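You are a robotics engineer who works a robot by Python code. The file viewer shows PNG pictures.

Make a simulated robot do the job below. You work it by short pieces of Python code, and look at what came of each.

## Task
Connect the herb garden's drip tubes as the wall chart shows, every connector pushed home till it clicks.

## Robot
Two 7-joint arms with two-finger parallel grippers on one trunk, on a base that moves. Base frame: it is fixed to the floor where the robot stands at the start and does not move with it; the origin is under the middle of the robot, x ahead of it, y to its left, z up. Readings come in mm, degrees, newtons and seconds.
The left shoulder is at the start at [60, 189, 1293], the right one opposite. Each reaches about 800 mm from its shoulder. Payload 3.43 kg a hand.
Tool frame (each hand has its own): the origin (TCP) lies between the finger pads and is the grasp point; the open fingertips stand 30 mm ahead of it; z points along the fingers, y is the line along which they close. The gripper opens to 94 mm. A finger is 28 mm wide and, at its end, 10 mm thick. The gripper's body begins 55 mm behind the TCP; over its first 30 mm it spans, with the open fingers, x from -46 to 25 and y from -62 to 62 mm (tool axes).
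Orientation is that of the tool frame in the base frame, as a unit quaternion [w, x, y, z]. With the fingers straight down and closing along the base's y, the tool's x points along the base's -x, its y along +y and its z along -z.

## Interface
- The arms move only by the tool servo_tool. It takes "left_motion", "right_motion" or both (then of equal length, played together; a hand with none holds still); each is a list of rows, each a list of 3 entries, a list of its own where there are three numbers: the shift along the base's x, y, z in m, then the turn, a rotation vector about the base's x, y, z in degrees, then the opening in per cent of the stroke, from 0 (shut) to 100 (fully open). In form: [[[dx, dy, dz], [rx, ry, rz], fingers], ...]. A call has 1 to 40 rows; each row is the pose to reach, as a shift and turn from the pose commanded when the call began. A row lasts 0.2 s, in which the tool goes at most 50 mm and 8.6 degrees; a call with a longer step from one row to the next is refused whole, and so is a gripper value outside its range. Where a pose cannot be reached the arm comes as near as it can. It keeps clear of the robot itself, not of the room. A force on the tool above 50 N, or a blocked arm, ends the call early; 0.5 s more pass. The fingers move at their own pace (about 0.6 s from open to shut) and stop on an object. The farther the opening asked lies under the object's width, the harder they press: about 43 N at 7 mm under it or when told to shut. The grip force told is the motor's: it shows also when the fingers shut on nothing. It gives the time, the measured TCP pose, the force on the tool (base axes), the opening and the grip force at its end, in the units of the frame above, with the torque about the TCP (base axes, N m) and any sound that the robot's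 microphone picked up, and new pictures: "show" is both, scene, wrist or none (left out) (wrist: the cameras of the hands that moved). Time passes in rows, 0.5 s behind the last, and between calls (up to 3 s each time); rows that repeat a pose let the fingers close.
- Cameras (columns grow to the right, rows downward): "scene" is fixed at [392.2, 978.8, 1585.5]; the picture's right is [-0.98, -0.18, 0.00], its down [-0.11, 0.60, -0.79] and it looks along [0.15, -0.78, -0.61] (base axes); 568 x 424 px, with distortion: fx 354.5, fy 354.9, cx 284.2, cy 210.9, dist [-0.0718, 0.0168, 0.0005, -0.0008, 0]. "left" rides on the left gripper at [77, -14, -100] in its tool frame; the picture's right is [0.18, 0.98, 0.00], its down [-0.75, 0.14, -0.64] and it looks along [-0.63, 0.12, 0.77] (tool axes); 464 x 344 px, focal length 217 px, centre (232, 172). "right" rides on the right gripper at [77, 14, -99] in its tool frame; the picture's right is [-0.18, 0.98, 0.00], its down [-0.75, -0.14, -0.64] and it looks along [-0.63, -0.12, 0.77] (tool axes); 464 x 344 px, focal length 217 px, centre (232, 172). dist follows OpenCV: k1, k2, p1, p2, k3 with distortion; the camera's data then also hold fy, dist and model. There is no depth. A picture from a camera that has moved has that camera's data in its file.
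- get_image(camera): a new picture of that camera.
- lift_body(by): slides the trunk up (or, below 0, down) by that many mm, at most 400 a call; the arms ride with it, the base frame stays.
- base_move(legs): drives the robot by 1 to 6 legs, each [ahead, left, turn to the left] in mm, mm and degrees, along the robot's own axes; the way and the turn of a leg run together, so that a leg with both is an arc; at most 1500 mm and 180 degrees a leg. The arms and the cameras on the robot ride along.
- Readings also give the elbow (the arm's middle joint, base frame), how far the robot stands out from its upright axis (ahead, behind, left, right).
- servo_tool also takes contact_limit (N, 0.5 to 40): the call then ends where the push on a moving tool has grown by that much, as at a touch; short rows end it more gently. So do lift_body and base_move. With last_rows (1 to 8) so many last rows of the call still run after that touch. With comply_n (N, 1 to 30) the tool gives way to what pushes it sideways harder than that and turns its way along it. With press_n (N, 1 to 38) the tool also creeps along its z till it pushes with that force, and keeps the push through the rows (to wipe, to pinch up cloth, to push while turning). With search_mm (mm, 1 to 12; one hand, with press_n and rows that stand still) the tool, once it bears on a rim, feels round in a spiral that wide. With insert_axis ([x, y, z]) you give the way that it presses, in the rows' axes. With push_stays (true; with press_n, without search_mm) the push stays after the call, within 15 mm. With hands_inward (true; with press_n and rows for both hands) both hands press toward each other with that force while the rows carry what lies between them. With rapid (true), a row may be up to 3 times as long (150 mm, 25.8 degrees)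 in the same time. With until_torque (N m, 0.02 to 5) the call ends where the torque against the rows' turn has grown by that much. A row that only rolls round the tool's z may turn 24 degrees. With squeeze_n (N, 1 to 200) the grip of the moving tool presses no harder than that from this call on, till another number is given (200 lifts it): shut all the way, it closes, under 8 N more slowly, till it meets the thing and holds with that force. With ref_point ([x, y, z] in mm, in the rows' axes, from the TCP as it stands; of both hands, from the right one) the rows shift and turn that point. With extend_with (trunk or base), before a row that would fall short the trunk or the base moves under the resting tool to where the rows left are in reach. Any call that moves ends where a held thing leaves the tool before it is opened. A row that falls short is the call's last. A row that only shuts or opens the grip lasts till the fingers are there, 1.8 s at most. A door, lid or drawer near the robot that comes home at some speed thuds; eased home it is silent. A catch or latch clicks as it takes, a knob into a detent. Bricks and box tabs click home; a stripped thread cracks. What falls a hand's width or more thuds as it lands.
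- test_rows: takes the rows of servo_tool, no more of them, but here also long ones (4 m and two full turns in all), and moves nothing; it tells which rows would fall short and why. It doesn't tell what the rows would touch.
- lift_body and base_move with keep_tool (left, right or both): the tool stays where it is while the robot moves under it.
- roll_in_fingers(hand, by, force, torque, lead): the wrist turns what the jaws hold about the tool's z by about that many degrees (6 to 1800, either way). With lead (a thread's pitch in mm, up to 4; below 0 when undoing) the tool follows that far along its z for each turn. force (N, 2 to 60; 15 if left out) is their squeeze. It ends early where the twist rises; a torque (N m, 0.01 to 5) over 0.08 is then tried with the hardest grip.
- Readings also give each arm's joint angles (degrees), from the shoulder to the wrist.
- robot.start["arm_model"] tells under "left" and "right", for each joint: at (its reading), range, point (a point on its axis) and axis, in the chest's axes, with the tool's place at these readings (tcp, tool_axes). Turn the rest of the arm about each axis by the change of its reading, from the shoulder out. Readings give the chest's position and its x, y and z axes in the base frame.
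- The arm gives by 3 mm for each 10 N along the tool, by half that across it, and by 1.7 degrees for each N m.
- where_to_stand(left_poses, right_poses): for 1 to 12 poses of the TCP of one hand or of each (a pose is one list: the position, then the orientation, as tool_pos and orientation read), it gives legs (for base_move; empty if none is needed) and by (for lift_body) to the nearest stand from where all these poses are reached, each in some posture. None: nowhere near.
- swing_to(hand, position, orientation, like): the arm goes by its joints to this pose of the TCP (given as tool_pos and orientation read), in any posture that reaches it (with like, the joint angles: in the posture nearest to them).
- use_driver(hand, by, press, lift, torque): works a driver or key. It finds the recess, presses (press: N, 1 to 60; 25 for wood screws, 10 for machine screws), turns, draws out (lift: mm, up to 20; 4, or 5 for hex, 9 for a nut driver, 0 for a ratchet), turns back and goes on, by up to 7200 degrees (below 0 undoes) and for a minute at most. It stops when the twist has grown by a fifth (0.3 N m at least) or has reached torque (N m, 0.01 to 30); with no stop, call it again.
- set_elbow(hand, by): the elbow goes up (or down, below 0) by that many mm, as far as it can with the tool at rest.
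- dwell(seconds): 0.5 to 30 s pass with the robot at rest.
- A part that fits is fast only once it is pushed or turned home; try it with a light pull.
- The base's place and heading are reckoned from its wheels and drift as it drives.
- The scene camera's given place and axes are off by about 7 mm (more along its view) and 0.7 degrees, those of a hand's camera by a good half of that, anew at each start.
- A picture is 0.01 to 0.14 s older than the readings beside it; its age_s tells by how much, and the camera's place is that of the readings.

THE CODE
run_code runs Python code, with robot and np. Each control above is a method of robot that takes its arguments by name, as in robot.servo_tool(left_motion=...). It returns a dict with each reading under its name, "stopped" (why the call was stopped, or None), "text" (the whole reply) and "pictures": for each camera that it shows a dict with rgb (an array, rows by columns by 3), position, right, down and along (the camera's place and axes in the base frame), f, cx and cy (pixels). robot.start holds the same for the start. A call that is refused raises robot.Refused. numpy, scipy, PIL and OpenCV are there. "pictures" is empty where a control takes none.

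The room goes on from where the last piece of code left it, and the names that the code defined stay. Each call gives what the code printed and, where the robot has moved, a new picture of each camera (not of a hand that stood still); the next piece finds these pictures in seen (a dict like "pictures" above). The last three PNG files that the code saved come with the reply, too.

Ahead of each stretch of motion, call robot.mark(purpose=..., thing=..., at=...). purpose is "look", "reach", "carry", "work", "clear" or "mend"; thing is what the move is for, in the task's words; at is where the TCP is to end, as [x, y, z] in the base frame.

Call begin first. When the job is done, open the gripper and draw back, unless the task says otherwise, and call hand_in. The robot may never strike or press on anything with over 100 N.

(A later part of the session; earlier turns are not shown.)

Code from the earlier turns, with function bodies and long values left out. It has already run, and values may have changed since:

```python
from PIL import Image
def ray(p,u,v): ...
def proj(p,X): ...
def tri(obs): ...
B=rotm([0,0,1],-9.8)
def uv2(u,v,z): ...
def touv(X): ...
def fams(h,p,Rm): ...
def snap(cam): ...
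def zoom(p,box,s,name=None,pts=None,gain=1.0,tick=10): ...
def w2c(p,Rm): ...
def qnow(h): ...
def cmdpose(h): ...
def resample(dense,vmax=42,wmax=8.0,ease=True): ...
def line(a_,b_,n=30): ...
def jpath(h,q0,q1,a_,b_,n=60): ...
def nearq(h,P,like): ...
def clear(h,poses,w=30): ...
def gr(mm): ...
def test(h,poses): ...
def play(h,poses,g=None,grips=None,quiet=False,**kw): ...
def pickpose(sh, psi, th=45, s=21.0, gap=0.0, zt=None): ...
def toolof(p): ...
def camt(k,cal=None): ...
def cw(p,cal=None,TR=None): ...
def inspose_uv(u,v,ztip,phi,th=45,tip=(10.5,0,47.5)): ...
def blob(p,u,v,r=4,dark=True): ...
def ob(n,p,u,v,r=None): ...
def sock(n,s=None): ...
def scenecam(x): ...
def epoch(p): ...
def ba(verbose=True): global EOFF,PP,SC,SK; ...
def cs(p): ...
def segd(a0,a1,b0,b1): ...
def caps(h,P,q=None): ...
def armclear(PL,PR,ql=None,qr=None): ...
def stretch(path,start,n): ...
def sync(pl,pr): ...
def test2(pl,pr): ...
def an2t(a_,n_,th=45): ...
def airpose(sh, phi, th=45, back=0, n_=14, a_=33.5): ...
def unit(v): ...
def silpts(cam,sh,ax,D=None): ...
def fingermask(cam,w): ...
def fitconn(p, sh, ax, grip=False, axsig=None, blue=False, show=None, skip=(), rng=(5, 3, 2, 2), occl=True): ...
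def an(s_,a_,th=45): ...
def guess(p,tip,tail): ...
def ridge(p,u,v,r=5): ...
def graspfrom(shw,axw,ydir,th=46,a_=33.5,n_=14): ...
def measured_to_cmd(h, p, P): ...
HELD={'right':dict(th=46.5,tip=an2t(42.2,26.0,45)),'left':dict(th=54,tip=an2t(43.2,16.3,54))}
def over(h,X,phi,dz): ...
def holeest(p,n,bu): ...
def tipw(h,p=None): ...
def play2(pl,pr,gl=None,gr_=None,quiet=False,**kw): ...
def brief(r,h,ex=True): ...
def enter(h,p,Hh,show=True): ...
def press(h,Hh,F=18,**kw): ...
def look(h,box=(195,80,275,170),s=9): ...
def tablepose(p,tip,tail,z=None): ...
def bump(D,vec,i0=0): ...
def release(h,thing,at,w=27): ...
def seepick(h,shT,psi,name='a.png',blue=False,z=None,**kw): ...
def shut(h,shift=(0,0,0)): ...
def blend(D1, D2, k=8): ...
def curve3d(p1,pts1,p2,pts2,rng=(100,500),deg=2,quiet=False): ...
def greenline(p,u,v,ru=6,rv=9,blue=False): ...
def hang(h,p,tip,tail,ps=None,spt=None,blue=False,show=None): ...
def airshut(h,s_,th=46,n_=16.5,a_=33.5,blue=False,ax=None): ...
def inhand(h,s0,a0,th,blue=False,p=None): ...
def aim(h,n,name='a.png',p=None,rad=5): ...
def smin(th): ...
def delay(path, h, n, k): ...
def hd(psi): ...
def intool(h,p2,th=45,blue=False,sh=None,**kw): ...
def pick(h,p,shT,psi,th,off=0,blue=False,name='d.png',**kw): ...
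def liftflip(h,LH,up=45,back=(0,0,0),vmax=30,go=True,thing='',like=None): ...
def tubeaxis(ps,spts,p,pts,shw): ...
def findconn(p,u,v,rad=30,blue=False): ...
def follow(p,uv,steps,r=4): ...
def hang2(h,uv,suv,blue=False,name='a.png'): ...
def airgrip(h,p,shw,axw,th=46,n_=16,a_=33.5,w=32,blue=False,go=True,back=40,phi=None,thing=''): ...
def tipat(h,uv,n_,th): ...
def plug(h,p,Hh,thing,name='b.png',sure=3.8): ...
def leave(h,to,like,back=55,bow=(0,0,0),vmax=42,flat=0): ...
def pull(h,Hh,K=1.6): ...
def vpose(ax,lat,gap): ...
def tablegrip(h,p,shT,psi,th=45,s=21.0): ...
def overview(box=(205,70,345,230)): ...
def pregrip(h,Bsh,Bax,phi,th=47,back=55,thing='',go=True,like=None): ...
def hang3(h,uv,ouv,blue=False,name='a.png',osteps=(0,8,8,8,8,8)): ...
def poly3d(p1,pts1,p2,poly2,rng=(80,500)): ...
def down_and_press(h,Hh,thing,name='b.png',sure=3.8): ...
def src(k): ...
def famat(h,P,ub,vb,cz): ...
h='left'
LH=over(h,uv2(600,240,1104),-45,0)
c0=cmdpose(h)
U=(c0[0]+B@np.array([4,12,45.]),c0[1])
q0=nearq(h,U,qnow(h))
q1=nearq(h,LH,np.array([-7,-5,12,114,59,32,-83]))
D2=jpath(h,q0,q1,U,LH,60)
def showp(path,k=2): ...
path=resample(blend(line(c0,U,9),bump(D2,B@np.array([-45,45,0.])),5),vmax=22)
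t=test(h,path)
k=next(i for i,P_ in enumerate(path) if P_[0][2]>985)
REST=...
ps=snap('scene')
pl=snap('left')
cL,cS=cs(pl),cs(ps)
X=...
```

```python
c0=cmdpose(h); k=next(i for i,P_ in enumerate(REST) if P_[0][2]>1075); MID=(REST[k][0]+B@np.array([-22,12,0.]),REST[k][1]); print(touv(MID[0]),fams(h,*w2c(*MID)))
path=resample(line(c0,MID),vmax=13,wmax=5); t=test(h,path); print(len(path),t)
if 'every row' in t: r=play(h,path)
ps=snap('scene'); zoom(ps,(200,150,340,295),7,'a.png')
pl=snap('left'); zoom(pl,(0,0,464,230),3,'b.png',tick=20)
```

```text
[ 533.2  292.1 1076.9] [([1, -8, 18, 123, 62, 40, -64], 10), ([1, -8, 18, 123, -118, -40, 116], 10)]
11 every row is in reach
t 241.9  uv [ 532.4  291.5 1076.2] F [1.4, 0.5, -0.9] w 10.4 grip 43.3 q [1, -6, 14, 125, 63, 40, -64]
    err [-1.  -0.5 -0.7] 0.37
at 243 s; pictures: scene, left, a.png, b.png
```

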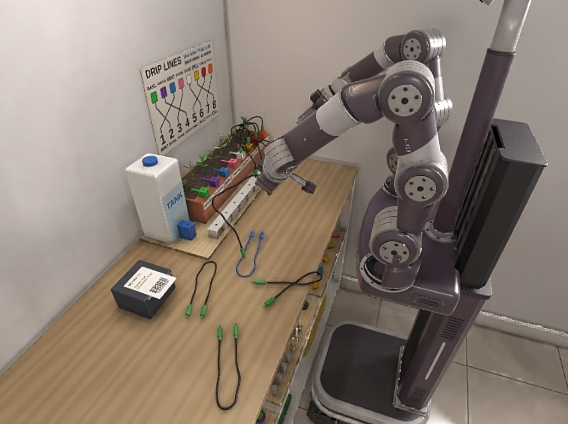

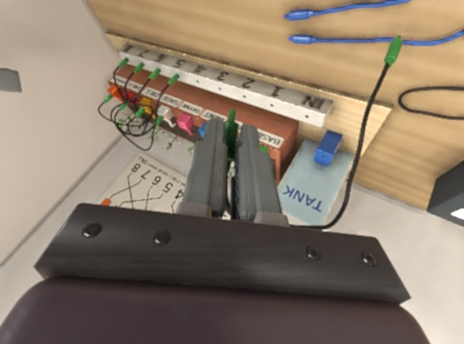

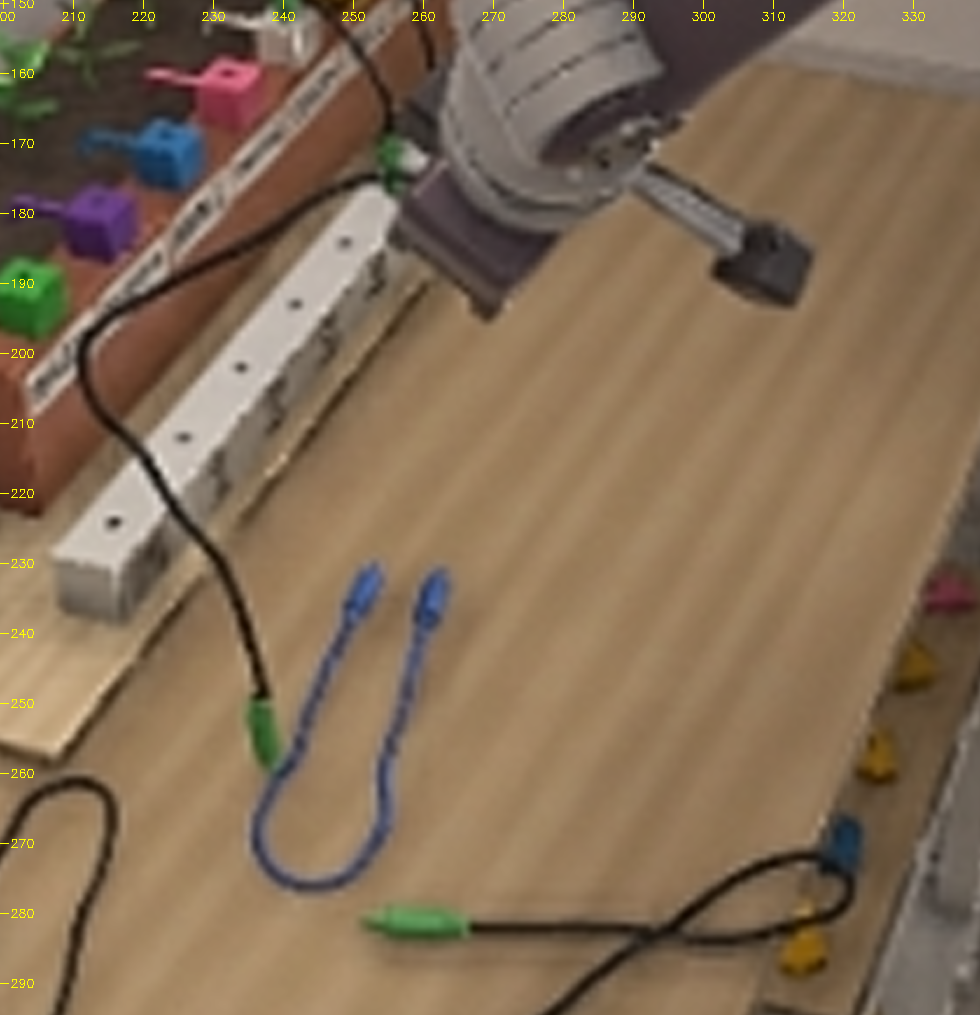

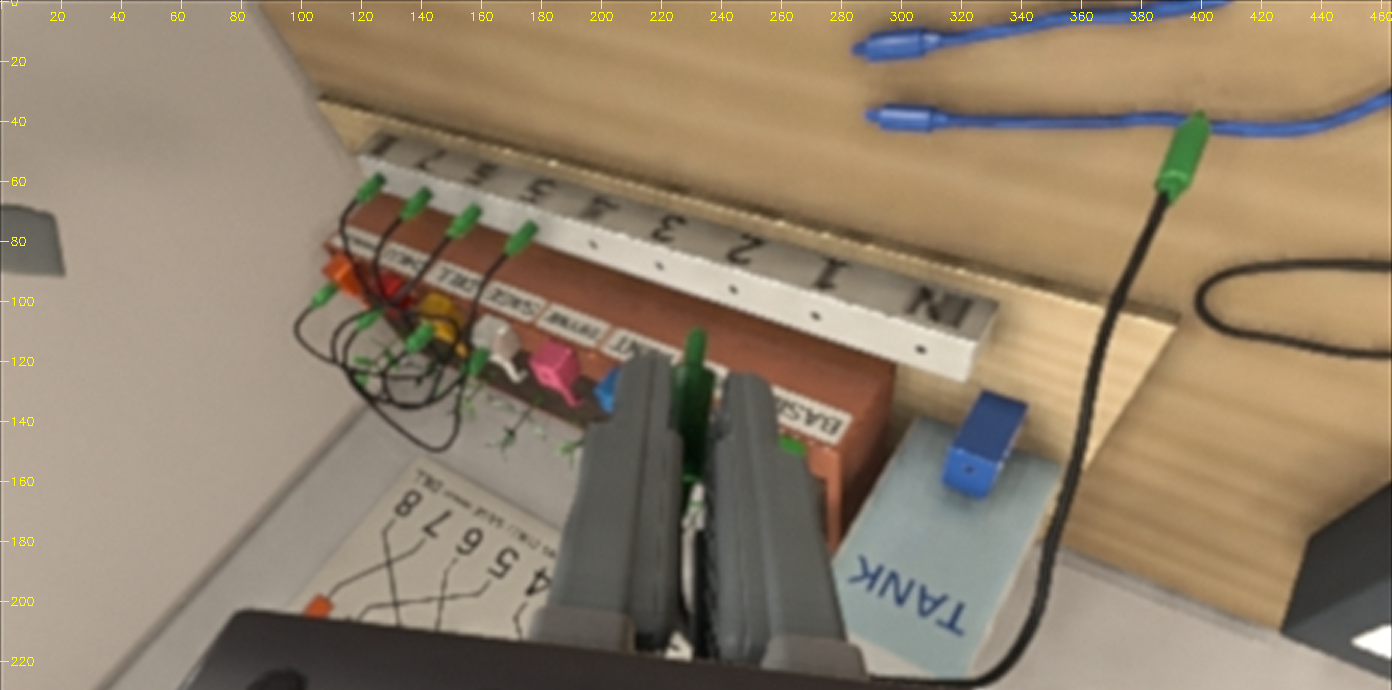

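```python
LH=over(h,uv2(612,190,1104),-45,0)
c0=cmdpose(h); path=resample(line(c0,LH),vmax=22,wmax=6); t=test(h,path); print(len(path),t,fams(h,*w2c(*LH)),min(int(armclear(P_,cmdpose('right'))) for P_ in path))
if 'every row' in t:
    robot.mark(purpose='carry',thing='drip tube for CHIVES',at=[float(x) for x in LH[0]]); r=play(h,path)
```

```text
7 every row is in reach [([-16, 0, 7, 114, 56, 25, -74], 17), ([-16, 0, 7, 114, -124, -25, 106], 17)] 207
t 246.1  uv [ 593.1  206.4 1145.5] F [0.3, 1.6, -0.3] w 10.4 grip 43.3 q [-17, -2, 11, 112, 56, 26, -72]
    err [-0.6 -2.2  0.2] 0.35
at 246 s; pictures: scene, left
```

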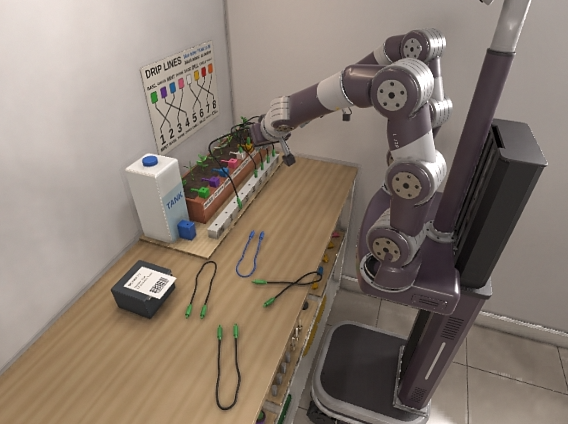

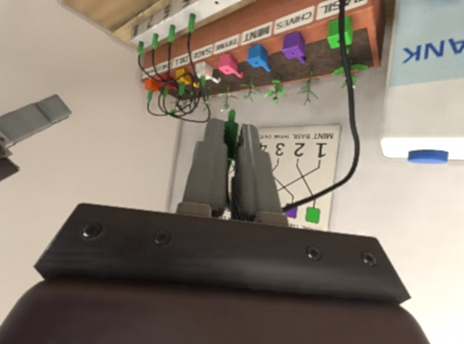

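```python
ps,pl,pr=overview((190,90,310,230))
```

```text
at 249 s; pictures: a.png, b.png
```

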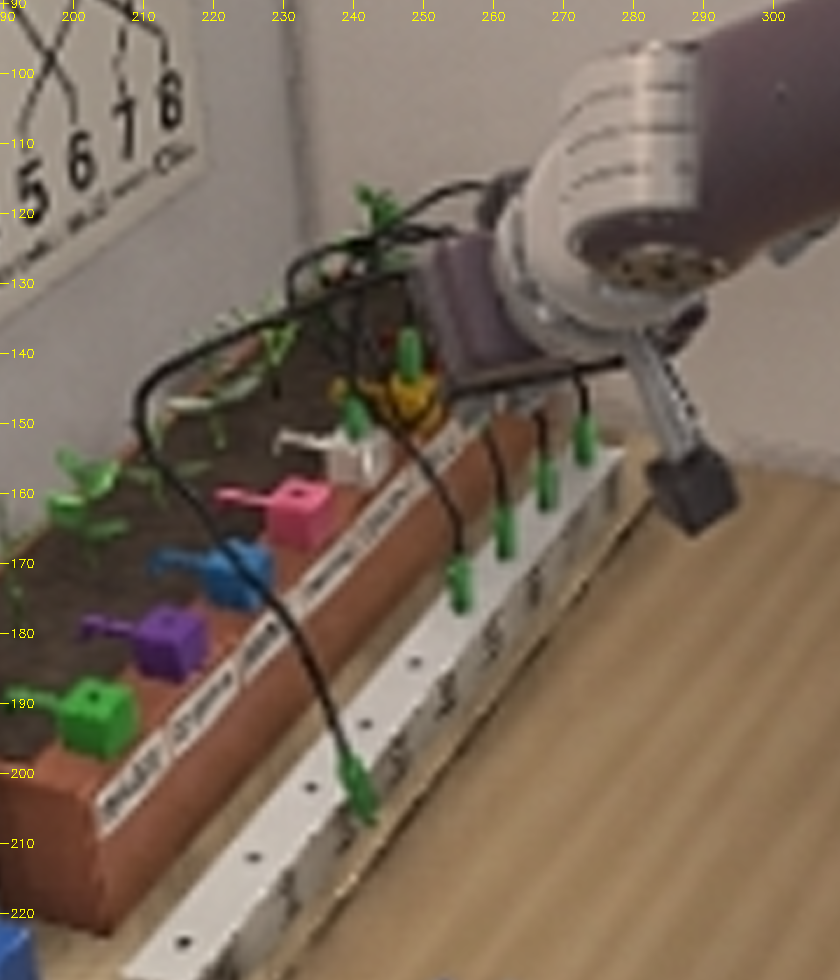

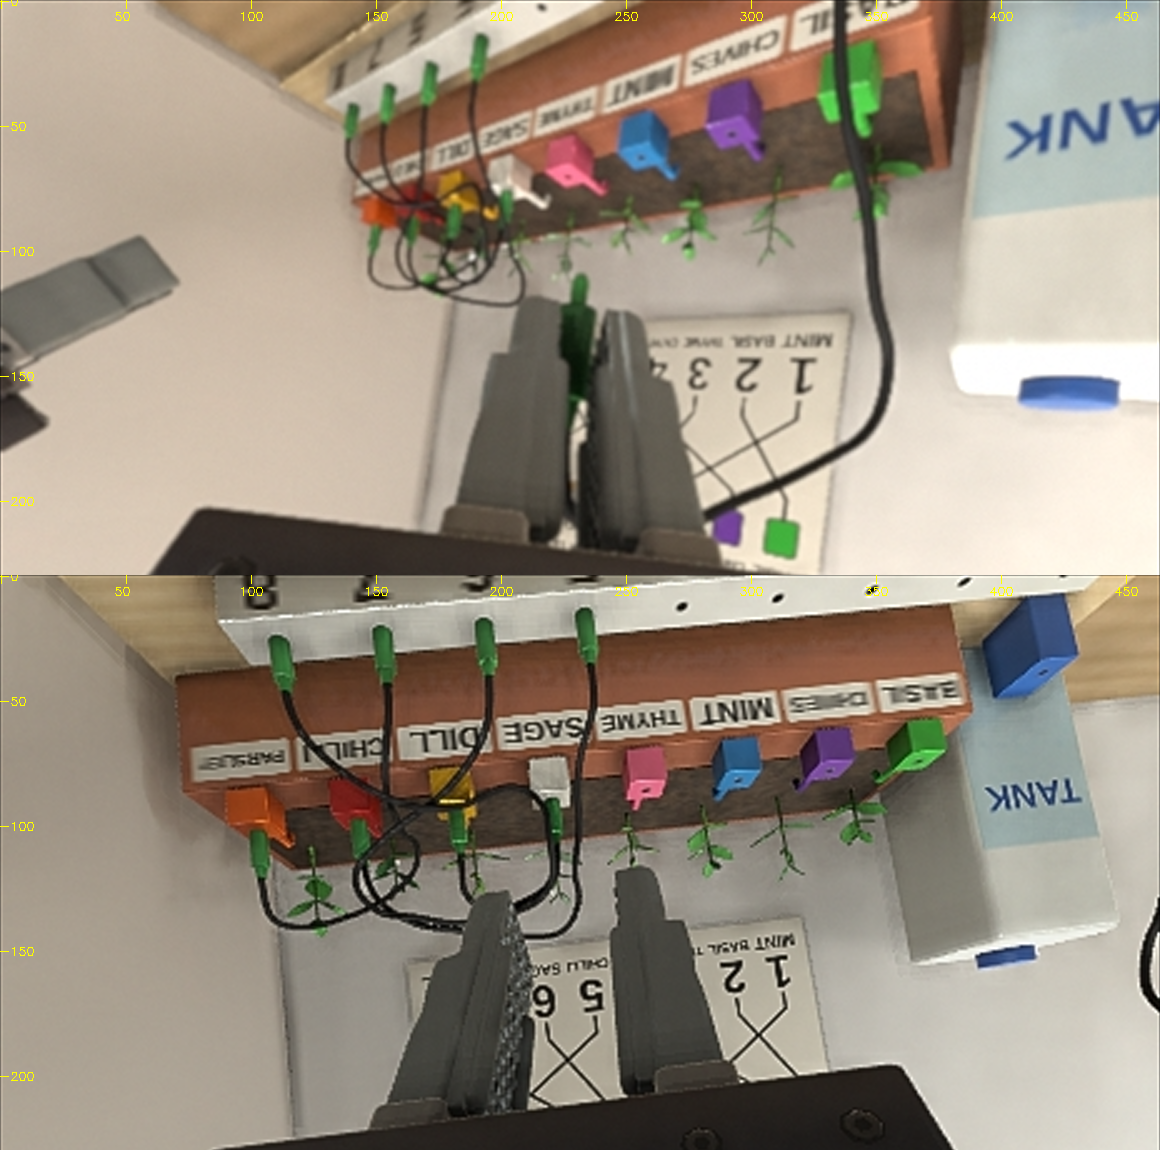

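```python
for n in ['pink','blue','purple','green','p4','p3','p2','p1','pIN','tank']:
    X=sock(n); print(n,touv(X),'L',proj(cs(pl),X),'R',proj(cs(pr),X))
nm=['pink','blue','purple','green']
Image.fromarray(np.vstack([zoom(pl,(200,10,370,90),7,pts=[proj(cs(pl),sock(n)) for n in nm],gain=1.3),zoom(pr,(235,0,405,100),7,pts=[proj(cs(pr),sock(n)) for n in nm+['p4','p3','p2','p1']],gain=1.3)])).save('a.png')
X=poly3d(cs(pl),[(336,2),(336,20),(338,45),(344,70),(348,100),(353,130),(355,150),(350,170),(330,184),(300,198)],cs(ps),[(243,207),(239,198),(235,188),(229,176),(220,166),(212,156),(209.5,149),(212,143),(225,137),(245,130)])
```

```text
pink [815.8 -22.7 928. ] L [226.3  69.5] R [255.7  85.5]
blue [816.3  47.7 928. ] L [255.2  61.9] R [292.9  81.6]
purple [816.8 118.2 928. ] L [291.2  52.5] R [329.4  77.8]
green [817.3 188.7 928. ] L [337.1  40.5] R [365.2  74. ]
p4 [740.9   0.2 849.2] L [215.6   2. ] R [270.1  11.7]
p3 [741.3  61.9 849.2] L [244.6 -13.5] R [308.9   8.3]
p2 [741.7 123.6 849.2] L [280.9 -32.9] R [346.9   5. ]
p1 [742.1 185.3 849.2] L [327.7 -57.8] R [384.2   1.7]
pIN [742.6 255.6 849.2] L [400.8 -96.9] R [426.  -2.]
tank [823.6 298.  859.4] L [445.4 -38.9] R [409.8  37.3]
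(336, 2) [676.2 225.7 992.6] 0.0
(336, 20) [ 681.2  226.  1004.7] 0.1
(338, 45) [ 687.   228.5 1023.7] 0.2
(344, 70) [ 695.1  233.8 1042.6] 0.2
(348, 100) [ 711.7  236.3 1063.1] 0.2
(353, 130) [ 725.2  240.9 1087.4] 0.0
(355, 150) [ 731.   243.6 1105.3] 0.0
(350, 170) [ 730.9  241.6 1124.7] 0.1
(330, 184) [ 713.2  229.9 1141. ] 0.1
(300, 198) [ 678.8  216.7 1157. ] 0.1
at 249 s; pictures: a.png
```

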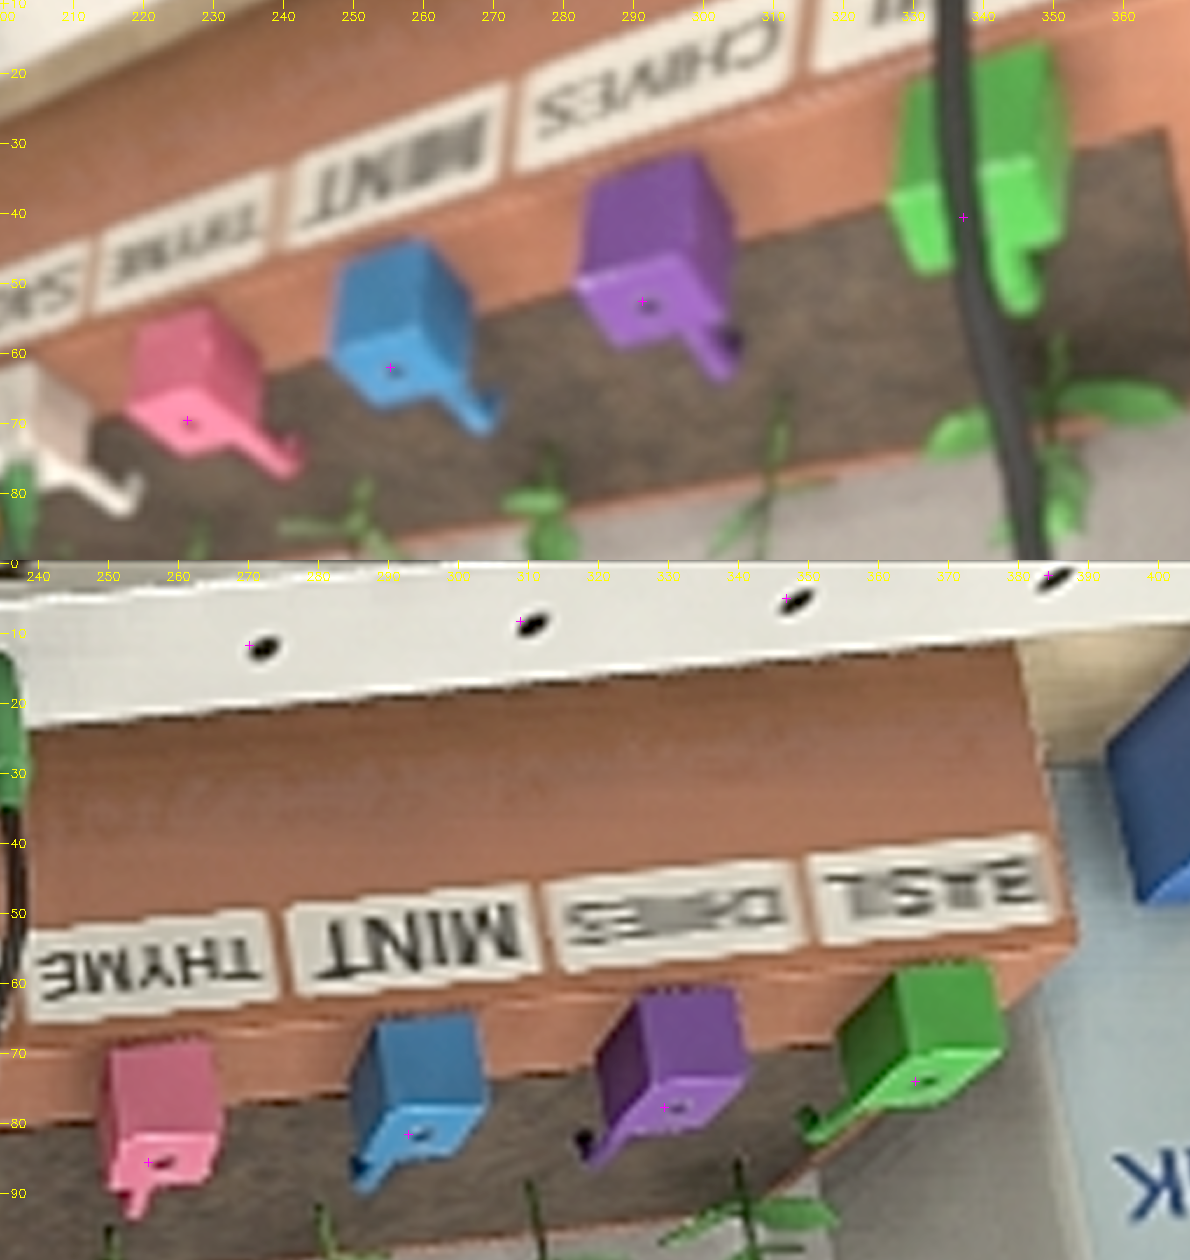

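```python
cS=cs(ps)
for v_ in (205,215,225,235):
    o,d=ray(cS,242.0,205.3); ou,du=touv(o),touv(d*1000)/1000; t_=(v_-ou[1])/du[1]; Xs=ou+du*t_
    o,d=ray(cS,238.8,198.0); du=touv(d*1000)/1000; t_=(v_-ou[1])/du[1]; Xt=ou+du*t_
    print(v_,Xs,Xt,np.linalg.norm(Xs-Xt))
Bsh=uv2(645,222,900); Bax=B@unit(np.array([-.25,-.03,-.97]))
for phi in (5,15,25,35):
    print(phi,end=' '); pregrip('right',Bsh,Bax,phi,go=False)
```

```text
205 [666.6 205.  909.4] [675.7 205.  935.9] 28.012801709726915
215 [661.1 215.  917.6] [670.2 215.  943.8] 27.67076737148055
225 [655.7 225.  925.8] [664.6 225.  951.7] 27.32873303323401
235 [650.2 235.  934. ] [659.  235.  959.6] 26.98669869498768
5 13 [([-30, 22, 24, 99, -69, 14, 90], 40), ([-30, 22, 24, 99, 111, -14, -90], 40)] {} arms 3 -23 right hand would fall short: row 14 (row 14: the arm would meet the other arm; short by 25.0 mm and 0.0 degrees; the last pose is in reach with the trunk moved by 50.0 mm; with extend_with the robot looks for a place from which the rows are in reach)
15 13 [([-26, 27, 13, 108, -95, 4, 106], 38), ([-26, 27, 13, 108, 85, -4, -74], 38)] {} arms 11 -12 every row is in reach
25 13 [([-21, 25, 17, 106, 102, 5, -101], 40), ([-21, 25, 17, 106, -78, -5, 79], 40)] {} arms 26 -9 every row is in reach
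35 12 [([-17, 27, 15, 106, 89, 14, -99], 40), ([-17, 27, 15, 106, -91, -14, 81], 41)] {} arms 32 0 every row is in reach
at 255 s; pictures: scene
```

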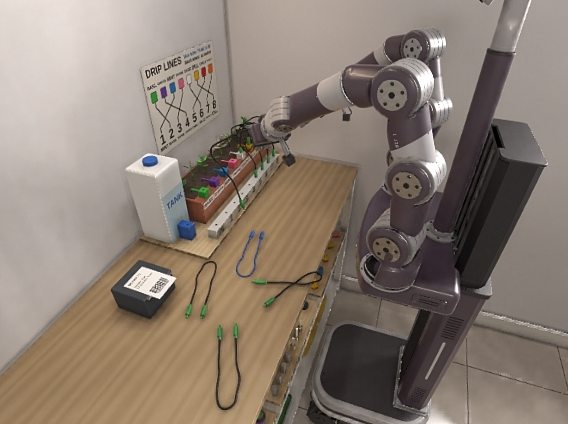

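```python
Bsh=uv2(658,220,919); Bax=B@unit(np.array([-.32,-.03,-.94]))
for phi in (25,35,45,55,65):
    print(phi,end=' '); pregrip('right',Bsh,Bax,phi,go=False)
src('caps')
```

```text
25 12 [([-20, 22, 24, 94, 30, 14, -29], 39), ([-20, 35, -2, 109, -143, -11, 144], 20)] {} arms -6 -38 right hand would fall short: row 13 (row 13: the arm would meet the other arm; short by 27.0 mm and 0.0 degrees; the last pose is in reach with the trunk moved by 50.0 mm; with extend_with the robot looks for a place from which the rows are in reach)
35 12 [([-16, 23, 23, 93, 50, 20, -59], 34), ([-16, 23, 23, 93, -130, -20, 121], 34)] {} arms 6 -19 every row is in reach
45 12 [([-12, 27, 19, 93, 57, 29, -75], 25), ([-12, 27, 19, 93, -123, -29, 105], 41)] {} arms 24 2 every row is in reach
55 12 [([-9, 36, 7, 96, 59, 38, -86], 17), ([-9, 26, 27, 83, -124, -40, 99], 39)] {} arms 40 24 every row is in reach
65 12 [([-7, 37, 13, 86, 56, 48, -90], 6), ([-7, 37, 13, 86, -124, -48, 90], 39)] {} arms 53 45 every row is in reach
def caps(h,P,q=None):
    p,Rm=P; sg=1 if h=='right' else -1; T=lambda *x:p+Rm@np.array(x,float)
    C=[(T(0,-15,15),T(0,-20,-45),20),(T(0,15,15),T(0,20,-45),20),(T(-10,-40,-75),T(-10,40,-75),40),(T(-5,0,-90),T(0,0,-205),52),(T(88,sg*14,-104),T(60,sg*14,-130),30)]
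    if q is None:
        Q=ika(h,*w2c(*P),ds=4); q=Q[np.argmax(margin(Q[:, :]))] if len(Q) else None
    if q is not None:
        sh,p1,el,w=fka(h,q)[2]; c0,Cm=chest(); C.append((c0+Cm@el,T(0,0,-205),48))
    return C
at 260 s; pictures: scene
```

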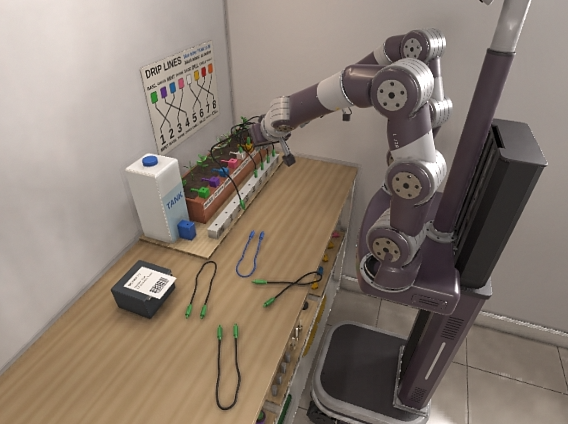

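```python
r=pregrip('right',Bsh,Bax,55,thing='free connector of the drip tube for MINT',like=[-9,30,15,100,59,38,-86])
```

```text
12 [([-9, 36, 7, 96, 59, 38, -86], 17), ([-9, 26, 27, 83, -124, -40, 99], 39)] {} arms 40 24 every row is in reach
t 266.6  uv [629.  162.6 964.8] F [0.7, 0.9, -0.4] w 41.6 grip 0.1 q [-3, 22, 23, 96, 58, 40, -91]
    err [-0.3 -1.6 -1.2] 0.25
at 267 s; pictures: scene, right
```

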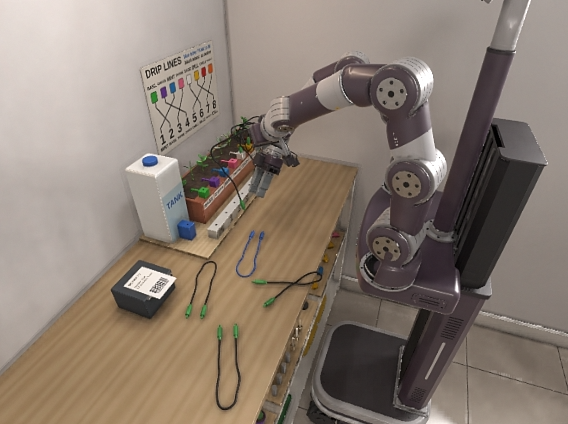

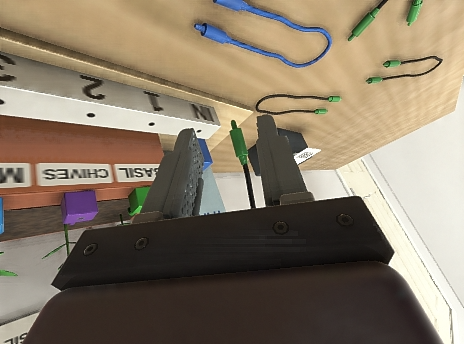

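```python
h='right'
ps=snap('scene'); zoom(ps,(215,165,275,225),12,'b.png')
p,mono,ster=hang2(h,(238,140),(242,203))
```

```text
tip [233.  120.5] tail [245.5 164.4]
mono [658.6 224.9 908.9] [-0.24, -0.12, -0.96] a 44.4 n 77.6 y 1.5 th 47.9 side -7.0 (35, 0.26, {'rear': -0.07, 'tip': 0.06, 'tail': -0.07, 'end': -0.0, 'sh': -0.06, 'body': 0.06})
stereo [654.9 218.5 913.3] [-0.2, -0.07, -0.98] a 41.4 n 69.5 y 1.5 th 44.5 side -7.2 [array([-0.4,  1.2]), array([0.2, 0.3])]
tube dir [-0.24, -0.08, -0.97] sh->tube [-0.22, -0.09, -0.97]
at 270 s; pictures: b.png, a.png
```

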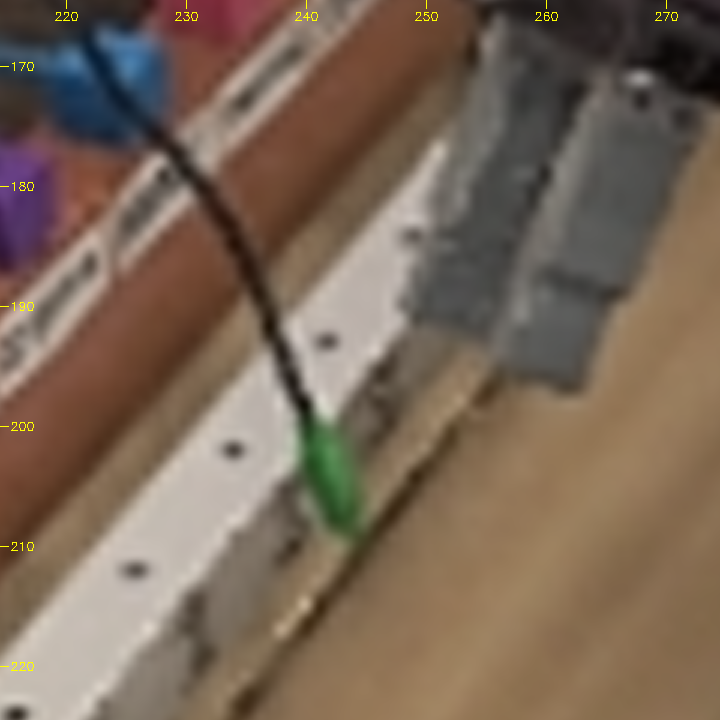

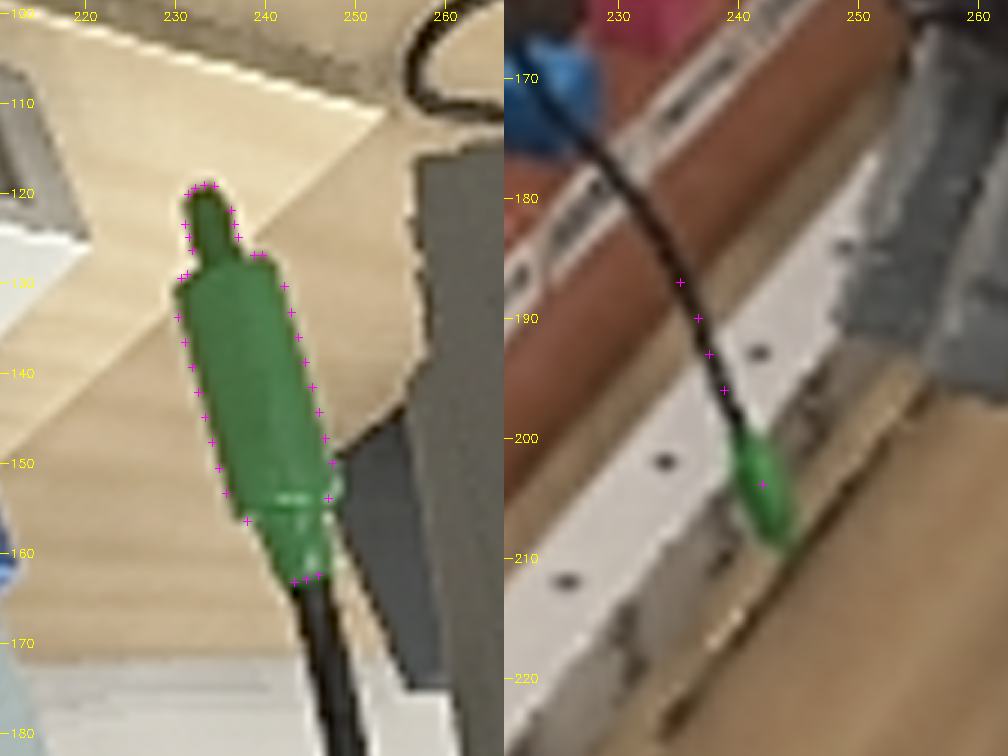

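```python
shw=mono[0]*.75+ster[0]*.25; axw=B@unit(np.array([-.232,-.10,-.968]))
res=airgrip(h,p,shw,axw,th=47,n_=16.5,a_=33.5,w=32,thing='free connector of the drip tube for MINT')
```

```text
5 arms 9 {}
every row is in reach
t 275.4  uv [656.2 213.9 946.5] F [0.3, 0.1, -0.5] w 32.1 grip 0.0 q [-11, 27, 23, 90, 60, 32, -90]
expected a 35.0 n 16.6 y -0.2 th 47.1 side -0.0 | fit a 34.6 n 18.8 y 0.7 th 49.4 side -0.2 (35, 0.35, {'rear': 1.27, 'tip': 0.04, 'tail': -0.26, 'end': 0.05, 'sh': 0.0, 'body': -0.03})
at 276 s; pictures: scene, right, b.png
```

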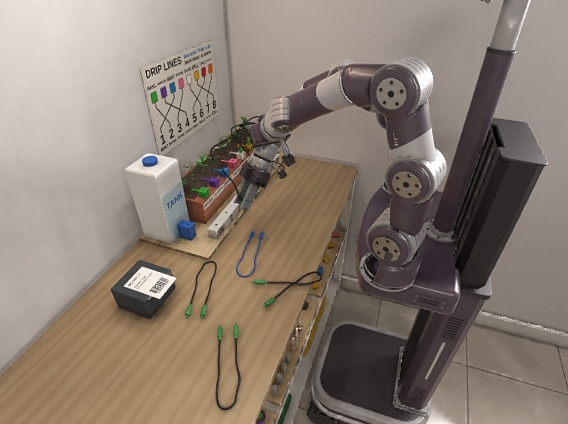

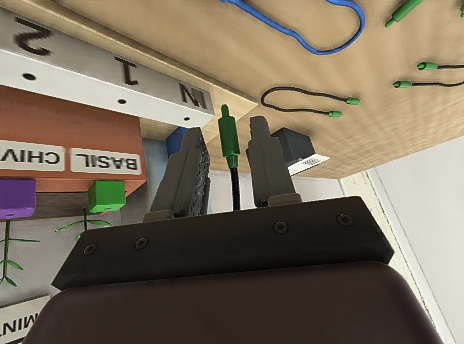

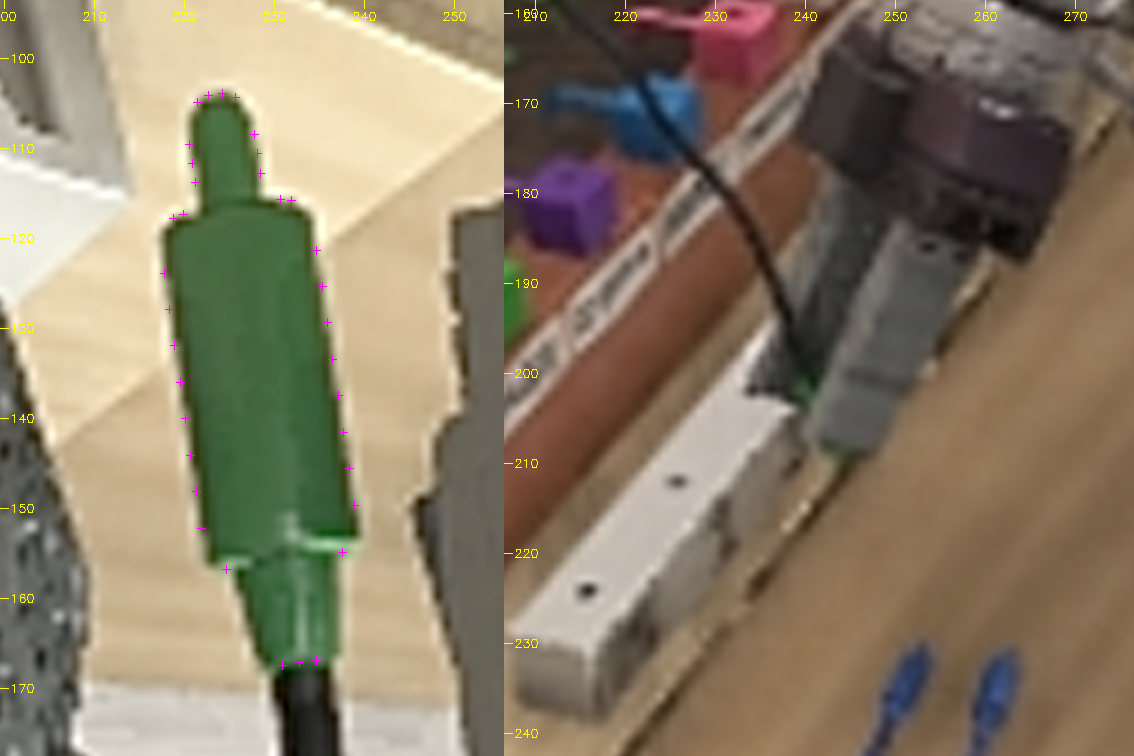

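```python
s_=res[0]-an2t(0.4,1.2,47)
out=airshut(h,s_,47,16.5,33.5); print(out if not isinstance(out,tuple) else '')
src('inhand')
Image.fromarray(look(h,(205,90,261,174))).save('a.png')
```

```text
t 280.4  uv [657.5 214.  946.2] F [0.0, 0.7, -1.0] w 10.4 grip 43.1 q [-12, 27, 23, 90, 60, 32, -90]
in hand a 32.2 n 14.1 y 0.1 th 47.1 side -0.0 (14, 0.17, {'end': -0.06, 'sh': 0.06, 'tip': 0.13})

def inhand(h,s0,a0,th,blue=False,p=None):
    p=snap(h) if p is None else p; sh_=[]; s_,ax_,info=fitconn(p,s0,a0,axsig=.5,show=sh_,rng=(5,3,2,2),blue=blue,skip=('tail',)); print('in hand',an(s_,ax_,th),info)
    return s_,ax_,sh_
at 281 s; pictures: scene, right, a.png
```

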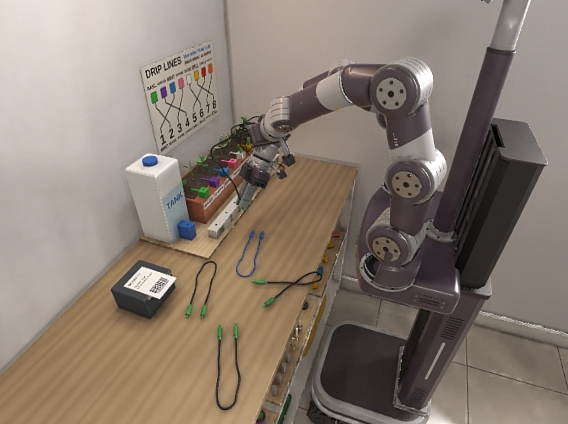

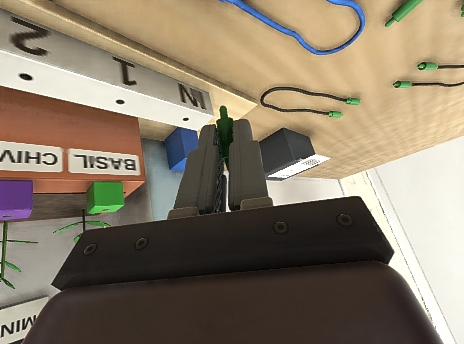

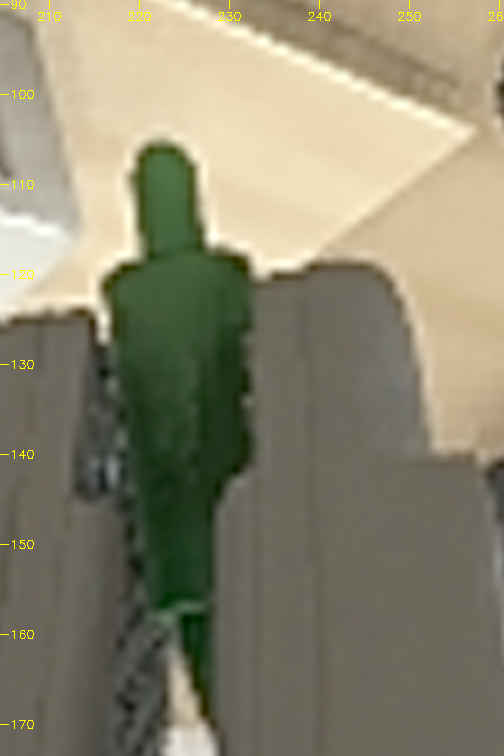

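```python
HELD['right']=dict(th=48,tip=tipat('right',(222.3,105.5),16,47)); print(an(HELD['right']['tip'],an2t(1,0,47),47))
TR=over('right',sock('blue'),0,20); TL=over('left',uv2(690,235,905),-55,0)
print(fams('right',*w2c(*TR)),fams('left',*w2c(*TL)),fams('left',*w2c(*over('left',sock('p1'),-55,0))))
def tipof(h,P_): return P_[0]+P_[1]@HELD[h]['tip']
def tailof(h,P_): return tipof(h,P_)-43.7*(P_[1]@an2t(1,0,HELD[h]['th']))
def both(TL,TR,bl=(0,0,0),br=(0,0,0),dl=0,dr=0,vmax=26,extra=0):
    a_=resample(bump(line(cmdpose('left'),TL,40),B@np.array(bl,float)),vmax=vmax,wmax=6); b_=resample(bump(line(cmdpose('right'),TR,40),B@np.array(br,float)),vmax=vmax,wmax=6)
    n=max(len(a_)+dl,len(b_)+dr)+extra
    a_=delay(a_,'left',n,dl); b_=delay(b_,'right',n,dr)
    print(n,'arms',[int(armclear(x,y)) for x,y in zip(a_,b_)],'\n tails',[int(np.linalg.norm(tailof('left',x)-tailof('right',y))) for x,y in zip(a_,b_)])
    print(' L',clear('left',a_,12),'R',clear('right',b_,12)); t=test2(a_,b_); print(t)
    return a_,b_,t
PL,PR,t=both(TL,TR,bl=(0,25,20),br=(0,-15,40),dl=1)
for x,y in zip(PL,PR): print(touv(tipof('left',x)),touv(tipof('right',y)))
```

```text
a 42.8 n 16.0 y 0.0 th 47.0 side 0.0
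[([-3, 31, 22, 80, -116, 2, 118], 47), ([-3, 31, 22, 80, 64, -2, -62], 48)] [([-3, 20, 39, 87, 89, 36, -130], 19), ([-3, 27, 25, 96, -86, -36, 45], 44)] [([-9, 35, 40, 67, 90, 32, -124], 22), ([-9, 41, 27, 77, -86, -32, 50], 53)]
12 arms [11, 19, 20, 18, 30, 51, 72, 91, 108, 123, 136, 136] 
 tails [209, 189, 166, 151, 145, 150, 161, 176, 191, 206, 222, 229]
 L {} R {'planter': (58, 11), 'drip': (32, 11)}
arms [20, 51, 108, 136] L {'manifold': (68, 11)} R {'planter': (58, 11), 'drip': (32, 11)}
every row is in reach
None
[ 612.  190. 1104.] [661.7 217.  907.6]
[ 616.5  197.  1096.2] [674.4 200.3 920.4]
[ 625.   209.8 1080.8] [687.4 183.4 932.8]
[ 633.9  221.5 1063.4] [701.  166.  944.3]
[ 642.7  230.8 1044.4] [715.6 148.2 954.3]
[ 651.1  237.  1024.1] [731.3 130.  962. ]
[ 659.1  240.4 1002.8] [747.  112.9 966. ]
[666.6 241.4 981. ] [762.6  96.9 966.5]
[673.6 240.7 959. ] [778.1  82.1 963.8]
[680.4 238.8 937. ] [793.5  68.  958.6]
[686.7 236.4 916. ] [808.8  54.5 951.7]
[690. 235. 905.] [816.3  47.7 948. ]
at 284 s; pictures: scene
```

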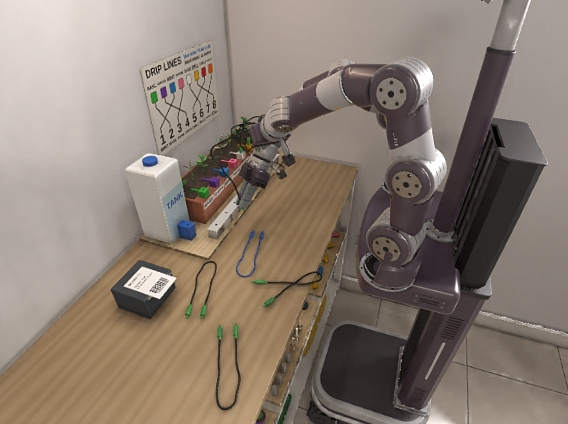

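```python
PL,PR,t=both(TL,TR,bl=(0,25,20),br=(0,-15,40),dl=2)
robot.mark(purpose='carry',thing='drip tube connector to the MINT dripper',at=[float(x) for x in TR[0]])
r=play2(PL,PR)
p,Hh,bu=aim('right','blue')
ps=snap('scene'); zoom(ps,(170,90,310,230),7,'b.png')
```

```text
12 arms [11, 17, 27, 22, 30, 49, 69, 89, 106, 122, 136, 136] 
 tails [209, 198, 182, 163, 154, 156, 165, 178, 192, 207, 222, 229]
 L {} R {'planter': (58, 11), 'drip': (32, 11)}
arms [27, 49, 106, 136] L {'manifold': (68, 11)} R {'planter': (58, 11), 'drip': (32, 11)}
every row is in reach
None
left t 291.0  uv [675.2 257.  946.4] F [-0.2, -0.1, -0.7] w 10.4 grip 42.8 q [-3, 22, 33, 91, 91, 36, -132]
    err [0.4 0.3 0.1] 0.22
right t 291.0  uv [799.3  45.8 991.5] F [-0.8, -0.3, -0.5] w 10.4 grip 43.1 q [-3, 30, 22, 80, 68, -2, -66]
    err [-0.6 -1.8  1. ] 0.4
blue pred [220.9  74.4] seen [227.3  75.7] seen-model [3.5 3.9 0. ] tip-hole [-1.6 -6.  21.3]
at 291 s; pictures: scene, right, left, a.png, b.png
```

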